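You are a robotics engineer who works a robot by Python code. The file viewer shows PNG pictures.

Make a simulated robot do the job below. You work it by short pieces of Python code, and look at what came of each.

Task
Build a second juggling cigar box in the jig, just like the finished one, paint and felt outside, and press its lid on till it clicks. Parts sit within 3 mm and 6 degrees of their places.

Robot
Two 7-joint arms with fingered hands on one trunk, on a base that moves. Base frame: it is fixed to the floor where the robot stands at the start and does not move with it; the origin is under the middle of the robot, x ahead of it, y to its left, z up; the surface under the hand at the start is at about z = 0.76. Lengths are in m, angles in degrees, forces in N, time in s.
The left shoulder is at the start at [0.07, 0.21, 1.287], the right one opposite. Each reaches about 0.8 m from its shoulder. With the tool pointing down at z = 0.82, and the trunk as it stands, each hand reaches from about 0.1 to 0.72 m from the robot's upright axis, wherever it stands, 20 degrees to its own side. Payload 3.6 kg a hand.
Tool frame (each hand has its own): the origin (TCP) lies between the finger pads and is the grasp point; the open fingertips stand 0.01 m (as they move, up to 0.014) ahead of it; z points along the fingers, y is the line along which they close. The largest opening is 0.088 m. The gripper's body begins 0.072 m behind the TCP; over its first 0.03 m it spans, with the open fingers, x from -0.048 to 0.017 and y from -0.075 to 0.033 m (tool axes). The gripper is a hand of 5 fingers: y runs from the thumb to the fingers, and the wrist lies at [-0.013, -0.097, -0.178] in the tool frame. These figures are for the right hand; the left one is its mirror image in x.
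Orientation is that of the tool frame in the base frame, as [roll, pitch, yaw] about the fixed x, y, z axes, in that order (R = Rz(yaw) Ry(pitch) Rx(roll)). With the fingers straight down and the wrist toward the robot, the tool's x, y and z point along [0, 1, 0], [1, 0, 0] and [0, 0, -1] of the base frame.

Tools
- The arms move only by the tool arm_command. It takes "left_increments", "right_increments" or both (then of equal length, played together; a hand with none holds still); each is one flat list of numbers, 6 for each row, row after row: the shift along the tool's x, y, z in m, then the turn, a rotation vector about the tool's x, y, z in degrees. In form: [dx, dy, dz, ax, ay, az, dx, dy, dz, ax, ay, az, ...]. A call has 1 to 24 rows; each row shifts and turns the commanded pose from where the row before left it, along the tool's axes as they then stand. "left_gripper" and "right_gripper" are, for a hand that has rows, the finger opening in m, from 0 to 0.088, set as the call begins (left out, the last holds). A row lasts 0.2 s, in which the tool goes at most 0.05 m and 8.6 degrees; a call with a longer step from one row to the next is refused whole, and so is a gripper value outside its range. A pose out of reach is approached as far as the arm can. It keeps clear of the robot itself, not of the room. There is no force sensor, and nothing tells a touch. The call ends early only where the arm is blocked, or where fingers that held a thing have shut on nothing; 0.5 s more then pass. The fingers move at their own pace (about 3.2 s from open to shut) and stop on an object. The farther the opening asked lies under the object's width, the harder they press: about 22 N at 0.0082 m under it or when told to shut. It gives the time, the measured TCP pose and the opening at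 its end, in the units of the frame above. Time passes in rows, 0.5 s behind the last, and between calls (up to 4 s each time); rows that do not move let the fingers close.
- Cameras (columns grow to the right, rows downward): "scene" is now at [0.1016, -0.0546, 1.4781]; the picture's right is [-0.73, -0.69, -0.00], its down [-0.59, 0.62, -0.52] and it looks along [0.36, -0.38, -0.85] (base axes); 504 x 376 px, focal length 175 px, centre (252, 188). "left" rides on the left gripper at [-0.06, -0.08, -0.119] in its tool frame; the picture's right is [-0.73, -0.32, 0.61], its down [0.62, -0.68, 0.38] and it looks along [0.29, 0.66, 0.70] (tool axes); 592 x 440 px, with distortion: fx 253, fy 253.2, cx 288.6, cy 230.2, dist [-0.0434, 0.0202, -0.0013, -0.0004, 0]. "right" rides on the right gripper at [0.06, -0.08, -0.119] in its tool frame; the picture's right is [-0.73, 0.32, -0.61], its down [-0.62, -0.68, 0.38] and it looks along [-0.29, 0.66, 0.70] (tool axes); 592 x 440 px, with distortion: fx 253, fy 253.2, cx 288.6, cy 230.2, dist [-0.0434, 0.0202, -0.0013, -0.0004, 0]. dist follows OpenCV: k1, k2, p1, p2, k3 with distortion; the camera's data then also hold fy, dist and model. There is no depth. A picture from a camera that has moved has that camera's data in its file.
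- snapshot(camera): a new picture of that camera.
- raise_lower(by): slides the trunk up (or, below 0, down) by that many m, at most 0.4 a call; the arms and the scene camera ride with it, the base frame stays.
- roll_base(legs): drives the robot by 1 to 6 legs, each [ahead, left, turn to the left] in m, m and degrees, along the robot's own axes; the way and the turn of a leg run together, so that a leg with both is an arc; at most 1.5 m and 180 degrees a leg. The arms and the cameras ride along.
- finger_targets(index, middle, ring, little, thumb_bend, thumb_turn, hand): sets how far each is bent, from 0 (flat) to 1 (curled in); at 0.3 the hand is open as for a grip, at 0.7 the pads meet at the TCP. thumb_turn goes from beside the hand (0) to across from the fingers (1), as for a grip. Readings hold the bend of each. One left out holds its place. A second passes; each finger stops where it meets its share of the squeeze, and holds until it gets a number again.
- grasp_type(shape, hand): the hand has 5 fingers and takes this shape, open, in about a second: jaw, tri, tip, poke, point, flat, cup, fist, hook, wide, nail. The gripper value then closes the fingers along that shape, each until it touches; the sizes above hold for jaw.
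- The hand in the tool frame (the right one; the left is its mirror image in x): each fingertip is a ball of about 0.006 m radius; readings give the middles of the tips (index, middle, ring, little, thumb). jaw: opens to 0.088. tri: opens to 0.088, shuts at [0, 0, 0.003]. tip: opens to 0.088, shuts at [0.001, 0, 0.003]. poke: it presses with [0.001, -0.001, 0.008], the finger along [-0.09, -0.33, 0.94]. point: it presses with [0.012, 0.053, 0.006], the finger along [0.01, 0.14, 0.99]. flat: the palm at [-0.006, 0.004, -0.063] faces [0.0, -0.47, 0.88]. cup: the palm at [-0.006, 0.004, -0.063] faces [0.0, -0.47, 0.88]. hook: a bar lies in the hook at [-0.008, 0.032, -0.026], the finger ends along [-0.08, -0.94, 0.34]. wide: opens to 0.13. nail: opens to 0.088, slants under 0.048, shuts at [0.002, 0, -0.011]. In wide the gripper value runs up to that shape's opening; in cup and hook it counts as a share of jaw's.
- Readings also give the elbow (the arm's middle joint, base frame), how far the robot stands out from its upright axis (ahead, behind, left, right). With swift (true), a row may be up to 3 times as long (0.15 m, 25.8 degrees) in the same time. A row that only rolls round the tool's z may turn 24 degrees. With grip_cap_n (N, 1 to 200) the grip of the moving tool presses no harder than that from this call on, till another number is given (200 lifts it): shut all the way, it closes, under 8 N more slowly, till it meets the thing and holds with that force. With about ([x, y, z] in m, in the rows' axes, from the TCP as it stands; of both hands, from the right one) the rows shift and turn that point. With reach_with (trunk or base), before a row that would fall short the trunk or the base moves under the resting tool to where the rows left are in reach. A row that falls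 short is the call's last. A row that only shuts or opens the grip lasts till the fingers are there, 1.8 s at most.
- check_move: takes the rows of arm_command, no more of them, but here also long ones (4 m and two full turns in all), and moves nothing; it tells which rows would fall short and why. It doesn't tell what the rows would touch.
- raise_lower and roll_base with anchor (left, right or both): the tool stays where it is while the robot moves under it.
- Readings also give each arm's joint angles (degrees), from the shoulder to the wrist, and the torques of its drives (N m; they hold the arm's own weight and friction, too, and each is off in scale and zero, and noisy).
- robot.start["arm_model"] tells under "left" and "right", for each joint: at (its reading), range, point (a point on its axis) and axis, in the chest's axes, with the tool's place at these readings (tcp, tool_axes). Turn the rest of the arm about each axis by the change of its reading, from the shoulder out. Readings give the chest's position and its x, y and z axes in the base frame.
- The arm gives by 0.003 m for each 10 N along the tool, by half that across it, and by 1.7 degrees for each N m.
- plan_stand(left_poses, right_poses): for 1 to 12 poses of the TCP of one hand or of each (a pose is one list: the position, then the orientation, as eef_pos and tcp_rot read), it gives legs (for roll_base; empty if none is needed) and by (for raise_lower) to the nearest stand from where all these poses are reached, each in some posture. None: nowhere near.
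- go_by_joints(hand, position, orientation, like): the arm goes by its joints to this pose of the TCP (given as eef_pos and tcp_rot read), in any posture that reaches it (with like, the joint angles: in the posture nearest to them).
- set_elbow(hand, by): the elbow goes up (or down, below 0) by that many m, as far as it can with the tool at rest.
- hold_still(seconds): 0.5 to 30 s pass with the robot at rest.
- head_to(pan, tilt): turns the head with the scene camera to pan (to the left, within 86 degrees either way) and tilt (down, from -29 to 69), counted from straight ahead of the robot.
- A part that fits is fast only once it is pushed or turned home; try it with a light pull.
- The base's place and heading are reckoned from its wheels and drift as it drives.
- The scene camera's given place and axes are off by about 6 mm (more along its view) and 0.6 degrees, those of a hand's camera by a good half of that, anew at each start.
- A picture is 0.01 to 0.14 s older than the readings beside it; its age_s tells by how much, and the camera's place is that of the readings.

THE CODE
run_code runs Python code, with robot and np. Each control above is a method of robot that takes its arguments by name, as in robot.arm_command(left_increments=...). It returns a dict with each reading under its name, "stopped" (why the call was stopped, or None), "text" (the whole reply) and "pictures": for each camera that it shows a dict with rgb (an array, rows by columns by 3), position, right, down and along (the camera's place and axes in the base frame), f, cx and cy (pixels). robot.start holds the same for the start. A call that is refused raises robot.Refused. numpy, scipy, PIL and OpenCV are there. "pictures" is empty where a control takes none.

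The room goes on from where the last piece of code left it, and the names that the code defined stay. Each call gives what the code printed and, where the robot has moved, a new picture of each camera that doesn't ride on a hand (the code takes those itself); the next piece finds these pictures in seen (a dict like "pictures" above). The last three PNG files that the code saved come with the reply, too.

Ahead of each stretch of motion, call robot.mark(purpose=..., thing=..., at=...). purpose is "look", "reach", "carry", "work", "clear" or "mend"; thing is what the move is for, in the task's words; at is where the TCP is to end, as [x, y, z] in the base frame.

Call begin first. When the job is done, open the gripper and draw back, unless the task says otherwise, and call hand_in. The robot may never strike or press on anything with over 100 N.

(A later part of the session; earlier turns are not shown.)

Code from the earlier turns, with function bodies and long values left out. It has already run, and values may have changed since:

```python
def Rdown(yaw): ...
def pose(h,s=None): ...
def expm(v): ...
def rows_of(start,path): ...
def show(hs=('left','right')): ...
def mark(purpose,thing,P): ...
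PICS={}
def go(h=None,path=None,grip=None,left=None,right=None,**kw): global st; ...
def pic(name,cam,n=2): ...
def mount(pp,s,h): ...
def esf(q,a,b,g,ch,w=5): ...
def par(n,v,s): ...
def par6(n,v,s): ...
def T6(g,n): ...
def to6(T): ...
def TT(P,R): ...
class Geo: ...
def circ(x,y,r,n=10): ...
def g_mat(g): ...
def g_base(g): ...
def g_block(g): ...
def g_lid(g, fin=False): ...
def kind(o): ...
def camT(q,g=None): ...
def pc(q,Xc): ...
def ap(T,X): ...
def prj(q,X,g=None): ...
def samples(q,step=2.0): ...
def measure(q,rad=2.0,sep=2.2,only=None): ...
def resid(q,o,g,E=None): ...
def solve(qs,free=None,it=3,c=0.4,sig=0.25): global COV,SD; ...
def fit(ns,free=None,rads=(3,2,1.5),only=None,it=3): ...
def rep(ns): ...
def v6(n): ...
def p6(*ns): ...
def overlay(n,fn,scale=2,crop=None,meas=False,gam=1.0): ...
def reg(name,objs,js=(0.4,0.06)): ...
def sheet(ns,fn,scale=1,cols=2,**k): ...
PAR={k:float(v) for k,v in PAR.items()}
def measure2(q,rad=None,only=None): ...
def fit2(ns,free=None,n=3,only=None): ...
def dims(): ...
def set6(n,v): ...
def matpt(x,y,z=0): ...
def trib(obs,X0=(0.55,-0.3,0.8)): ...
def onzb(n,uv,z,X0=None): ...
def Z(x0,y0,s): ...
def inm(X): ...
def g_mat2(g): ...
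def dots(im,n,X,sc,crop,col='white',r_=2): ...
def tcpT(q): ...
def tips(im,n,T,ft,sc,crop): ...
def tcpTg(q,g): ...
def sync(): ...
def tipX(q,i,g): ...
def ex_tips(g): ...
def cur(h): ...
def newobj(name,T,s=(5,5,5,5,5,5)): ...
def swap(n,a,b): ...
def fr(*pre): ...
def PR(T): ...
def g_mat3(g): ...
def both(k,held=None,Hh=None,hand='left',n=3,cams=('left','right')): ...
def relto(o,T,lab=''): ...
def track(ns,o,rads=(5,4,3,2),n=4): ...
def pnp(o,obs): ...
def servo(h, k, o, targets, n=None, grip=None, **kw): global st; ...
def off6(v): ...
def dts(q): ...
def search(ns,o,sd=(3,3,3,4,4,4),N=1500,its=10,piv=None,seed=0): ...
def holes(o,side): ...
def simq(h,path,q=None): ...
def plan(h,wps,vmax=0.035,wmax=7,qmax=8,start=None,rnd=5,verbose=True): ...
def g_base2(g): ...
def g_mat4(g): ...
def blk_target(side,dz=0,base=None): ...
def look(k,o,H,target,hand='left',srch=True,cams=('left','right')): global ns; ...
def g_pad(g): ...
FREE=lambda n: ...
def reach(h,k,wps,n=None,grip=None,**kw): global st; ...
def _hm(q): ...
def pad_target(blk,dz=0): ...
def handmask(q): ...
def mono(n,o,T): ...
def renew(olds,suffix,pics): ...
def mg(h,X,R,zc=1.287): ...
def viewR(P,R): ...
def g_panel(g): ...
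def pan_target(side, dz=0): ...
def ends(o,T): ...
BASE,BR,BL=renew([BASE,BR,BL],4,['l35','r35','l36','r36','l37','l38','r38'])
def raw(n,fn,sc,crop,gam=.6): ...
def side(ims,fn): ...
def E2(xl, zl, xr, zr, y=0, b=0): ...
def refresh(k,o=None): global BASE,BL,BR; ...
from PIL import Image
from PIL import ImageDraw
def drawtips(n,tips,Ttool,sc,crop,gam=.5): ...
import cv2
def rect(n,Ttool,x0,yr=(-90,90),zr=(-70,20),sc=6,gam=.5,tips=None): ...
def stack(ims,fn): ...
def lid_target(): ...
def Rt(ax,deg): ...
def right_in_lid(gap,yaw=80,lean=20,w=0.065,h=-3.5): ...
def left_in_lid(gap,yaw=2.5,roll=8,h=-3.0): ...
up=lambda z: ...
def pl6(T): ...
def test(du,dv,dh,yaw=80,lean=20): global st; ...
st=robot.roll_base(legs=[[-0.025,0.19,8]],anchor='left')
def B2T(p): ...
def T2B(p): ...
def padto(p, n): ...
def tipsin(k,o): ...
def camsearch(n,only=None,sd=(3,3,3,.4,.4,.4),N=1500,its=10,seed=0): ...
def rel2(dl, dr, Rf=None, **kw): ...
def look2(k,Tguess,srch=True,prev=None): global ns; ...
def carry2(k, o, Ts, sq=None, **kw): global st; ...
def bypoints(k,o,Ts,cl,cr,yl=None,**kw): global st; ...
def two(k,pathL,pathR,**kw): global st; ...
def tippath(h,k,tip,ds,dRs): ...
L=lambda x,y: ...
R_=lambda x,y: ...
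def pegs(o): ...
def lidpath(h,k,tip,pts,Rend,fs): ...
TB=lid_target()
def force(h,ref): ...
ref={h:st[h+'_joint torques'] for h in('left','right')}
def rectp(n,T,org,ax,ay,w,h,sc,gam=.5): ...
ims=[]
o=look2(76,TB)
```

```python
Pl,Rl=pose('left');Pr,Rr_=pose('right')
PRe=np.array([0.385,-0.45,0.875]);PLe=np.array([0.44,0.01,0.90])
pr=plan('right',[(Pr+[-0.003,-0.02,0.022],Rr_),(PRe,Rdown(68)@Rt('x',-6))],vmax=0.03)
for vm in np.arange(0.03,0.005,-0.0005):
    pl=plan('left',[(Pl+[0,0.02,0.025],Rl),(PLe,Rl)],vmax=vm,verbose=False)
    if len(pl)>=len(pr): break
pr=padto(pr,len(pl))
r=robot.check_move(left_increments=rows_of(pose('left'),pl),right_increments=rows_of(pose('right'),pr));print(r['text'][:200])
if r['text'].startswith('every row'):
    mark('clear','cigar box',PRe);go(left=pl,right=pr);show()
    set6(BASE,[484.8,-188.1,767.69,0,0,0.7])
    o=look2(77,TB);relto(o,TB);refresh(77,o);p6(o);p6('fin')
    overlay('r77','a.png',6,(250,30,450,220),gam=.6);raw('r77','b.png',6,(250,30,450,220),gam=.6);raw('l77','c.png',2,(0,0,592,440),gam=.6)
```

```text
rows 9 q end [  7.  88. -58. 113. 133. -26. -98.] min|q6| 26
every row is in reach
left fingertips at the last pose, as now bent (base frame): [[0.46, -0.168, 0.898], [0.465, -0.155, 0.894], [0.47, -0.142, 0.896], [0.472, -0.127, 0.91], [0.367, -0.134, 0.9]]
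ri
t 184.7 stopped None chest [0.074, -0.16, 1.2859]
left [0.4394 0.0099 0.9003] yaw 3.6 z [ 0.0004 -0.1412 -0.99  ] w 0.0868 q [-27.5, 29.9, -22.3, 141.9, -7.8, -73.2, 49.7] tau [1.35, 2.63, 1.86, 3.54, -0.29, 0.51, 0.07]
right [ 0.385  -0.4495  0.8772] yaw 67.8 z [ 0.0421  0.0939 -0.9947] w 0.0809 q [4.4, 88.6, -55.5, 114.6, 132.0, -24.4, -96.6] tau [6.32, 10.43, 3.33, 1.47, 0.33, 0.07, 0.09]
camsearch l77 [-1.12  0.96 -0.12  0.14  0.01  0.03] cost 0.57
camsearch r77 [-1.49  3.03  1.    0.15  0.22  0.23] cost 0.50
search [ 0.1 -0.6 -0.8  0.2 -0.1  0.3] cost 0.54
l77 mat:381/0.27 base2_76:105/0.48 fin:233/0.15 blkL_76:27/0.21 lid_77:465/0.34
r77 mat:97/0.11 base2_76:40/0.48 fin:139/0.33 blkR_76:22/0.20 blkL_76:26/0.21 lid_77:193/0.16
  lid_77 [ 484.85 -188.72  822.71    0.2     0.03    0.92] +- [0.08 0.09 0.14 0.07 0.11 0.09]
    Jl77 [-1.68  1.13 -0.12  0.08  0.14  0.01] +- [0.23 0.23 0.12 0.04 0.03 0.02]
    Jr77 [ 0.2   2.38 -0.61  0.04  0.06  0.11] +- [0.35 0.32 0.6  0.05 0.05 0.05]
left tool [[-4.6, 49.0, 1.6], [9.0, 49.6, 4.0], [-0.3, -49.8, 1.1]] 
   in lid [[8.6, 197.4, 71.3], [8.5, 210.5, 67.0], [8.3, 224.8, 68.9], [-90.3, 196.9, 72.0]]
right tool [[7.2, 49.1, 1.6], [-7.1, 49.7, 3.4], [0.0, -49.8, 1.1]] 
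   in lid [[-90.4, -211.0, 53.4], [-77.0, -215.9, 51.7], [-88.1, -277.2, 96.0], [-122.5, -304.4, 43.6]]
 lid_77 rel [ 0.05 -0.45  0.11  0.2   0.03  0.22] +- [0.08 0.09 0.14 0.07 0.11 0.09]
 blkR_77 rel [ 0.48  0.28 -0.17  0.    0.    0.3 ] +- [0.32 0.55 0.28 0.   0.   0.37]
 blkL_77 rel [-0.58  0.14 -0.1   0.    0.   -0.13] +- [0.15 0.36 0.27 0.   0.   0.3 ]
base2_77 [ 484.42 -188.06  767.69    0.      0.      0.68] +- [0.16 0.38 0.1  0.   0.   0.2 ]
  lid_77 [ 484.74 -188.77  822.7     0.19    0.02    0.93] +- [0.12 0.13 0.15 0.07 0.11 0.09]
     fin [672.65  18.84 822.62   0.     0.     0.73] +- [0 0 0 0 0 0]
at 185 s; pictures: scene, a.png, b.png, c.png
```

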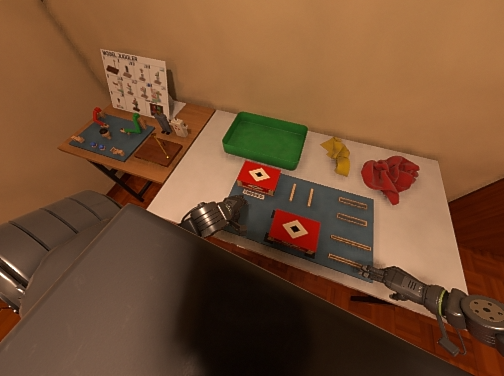

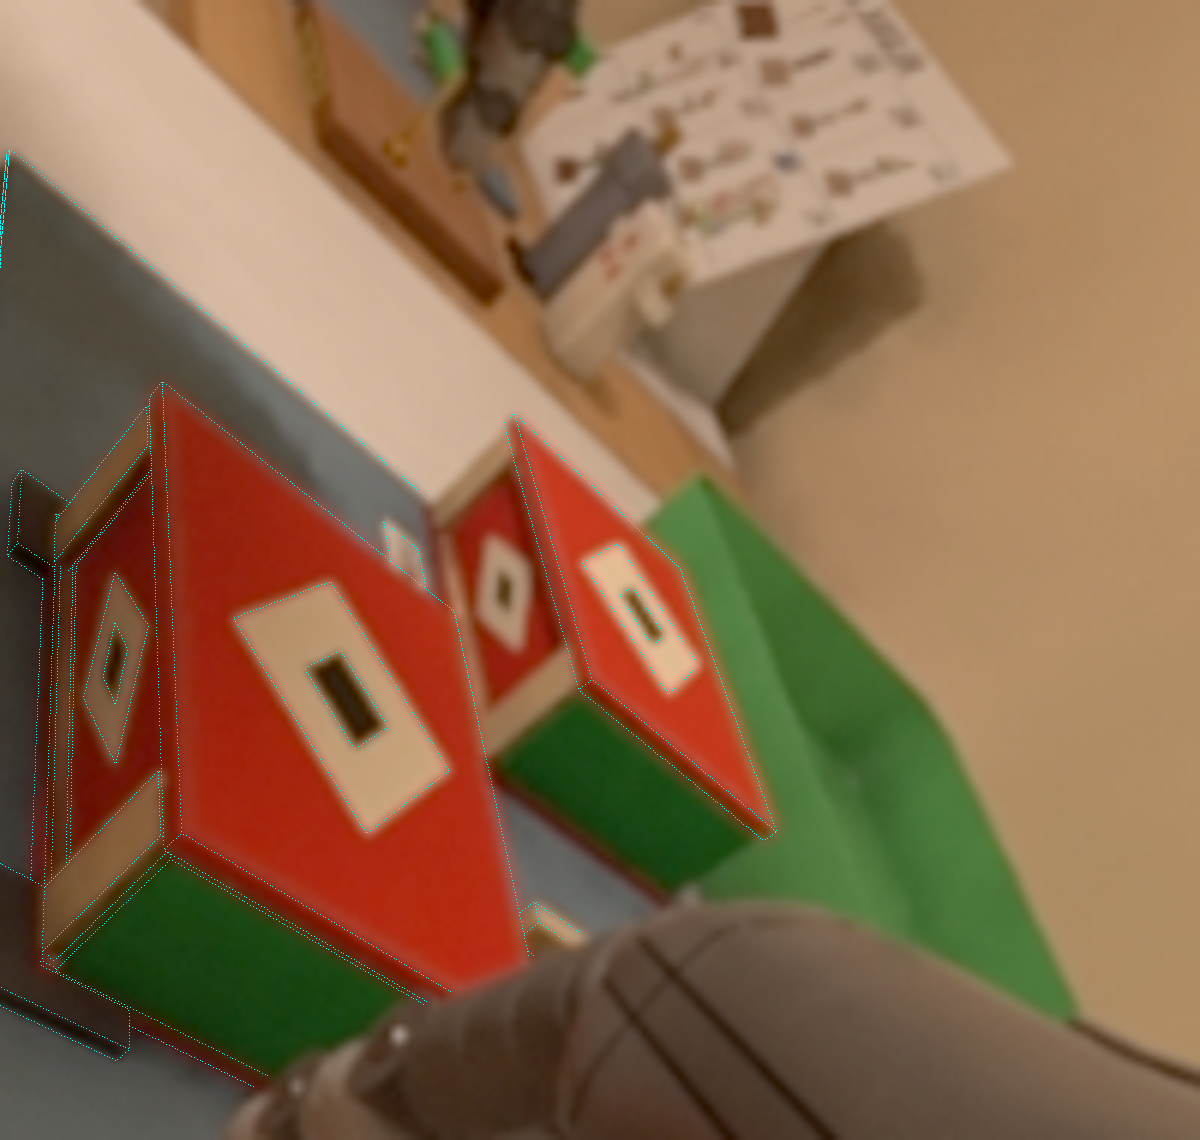

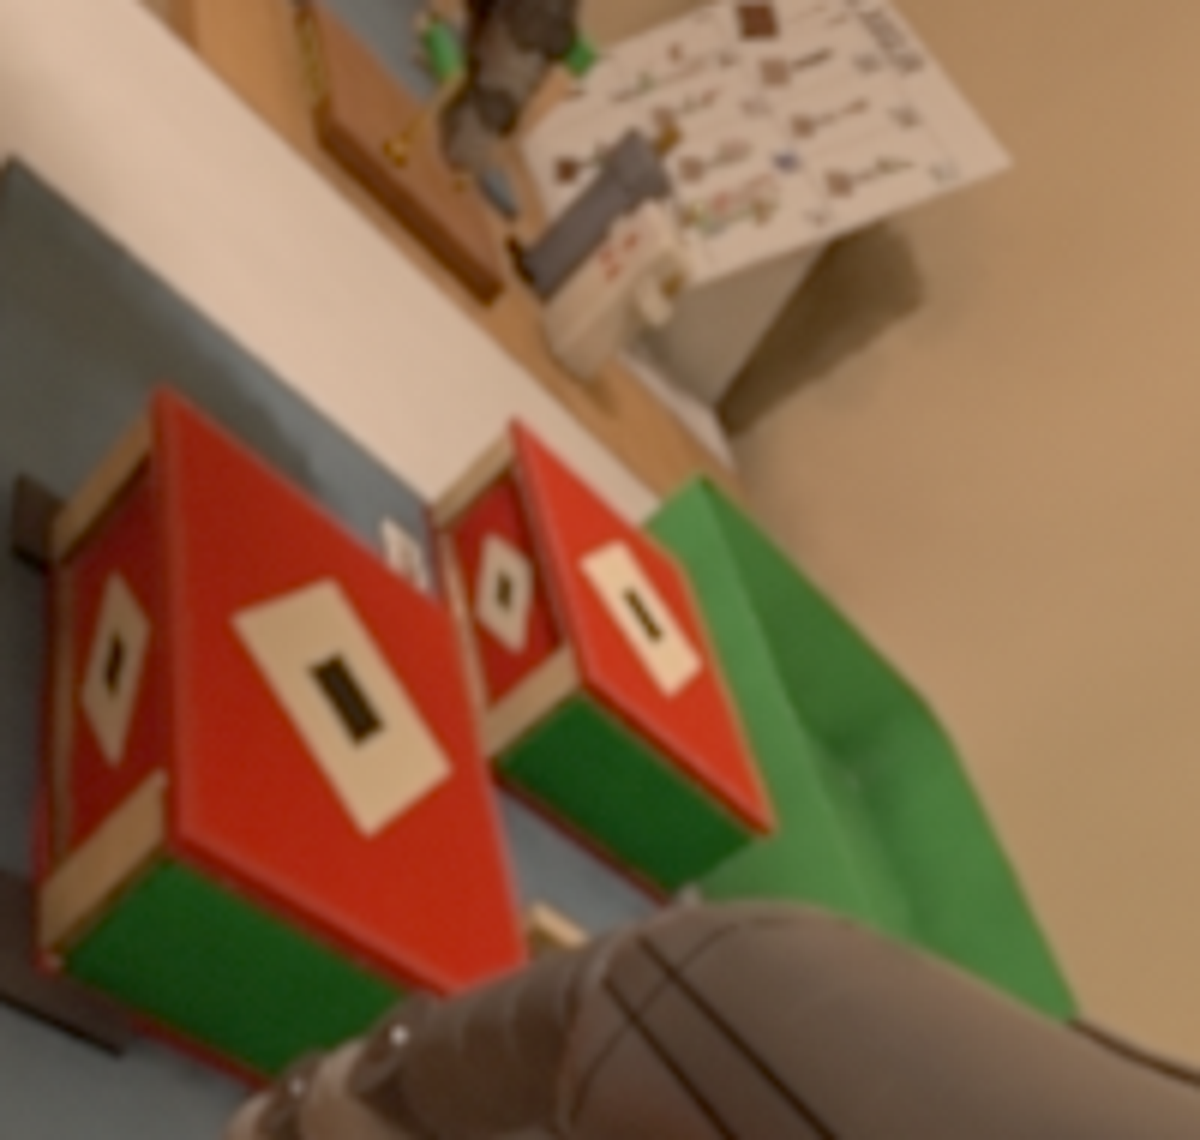

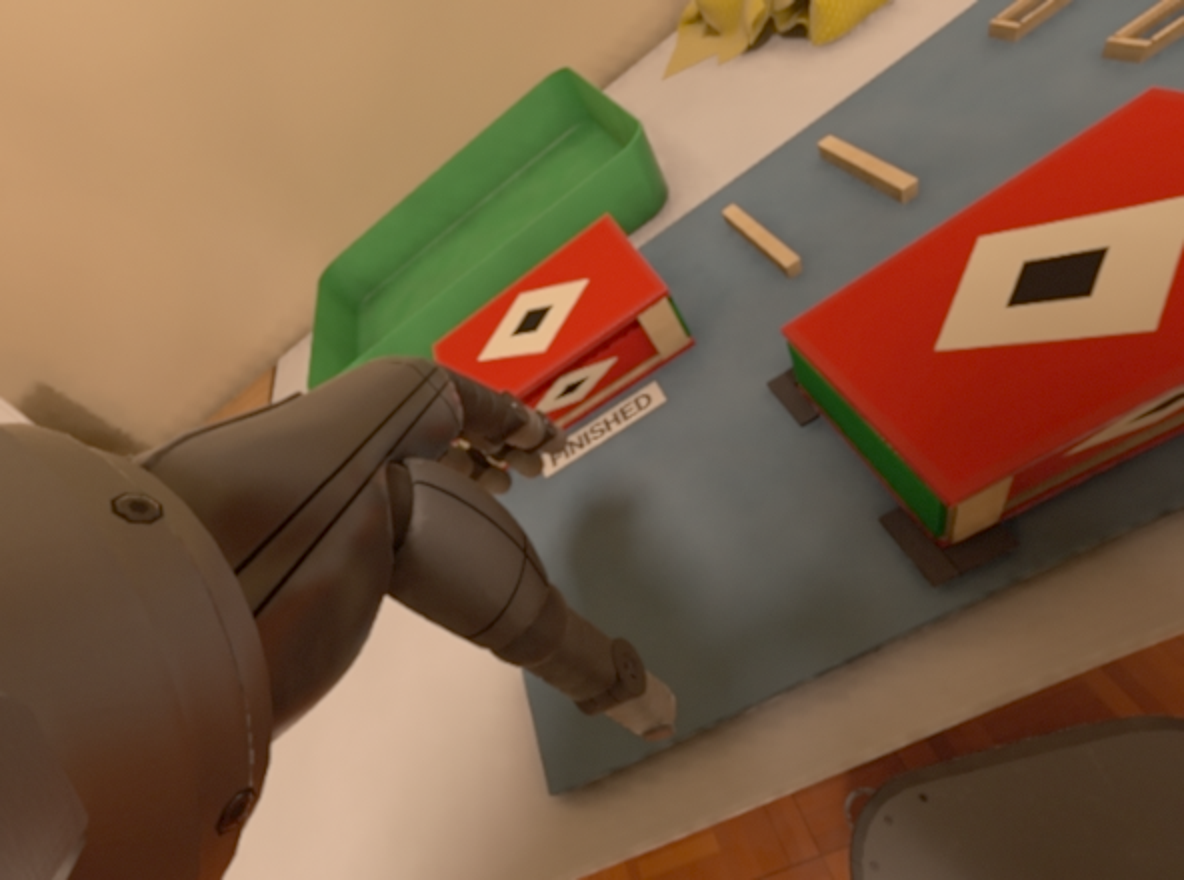

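Request:
hand_in()

```text
Handed in.
```

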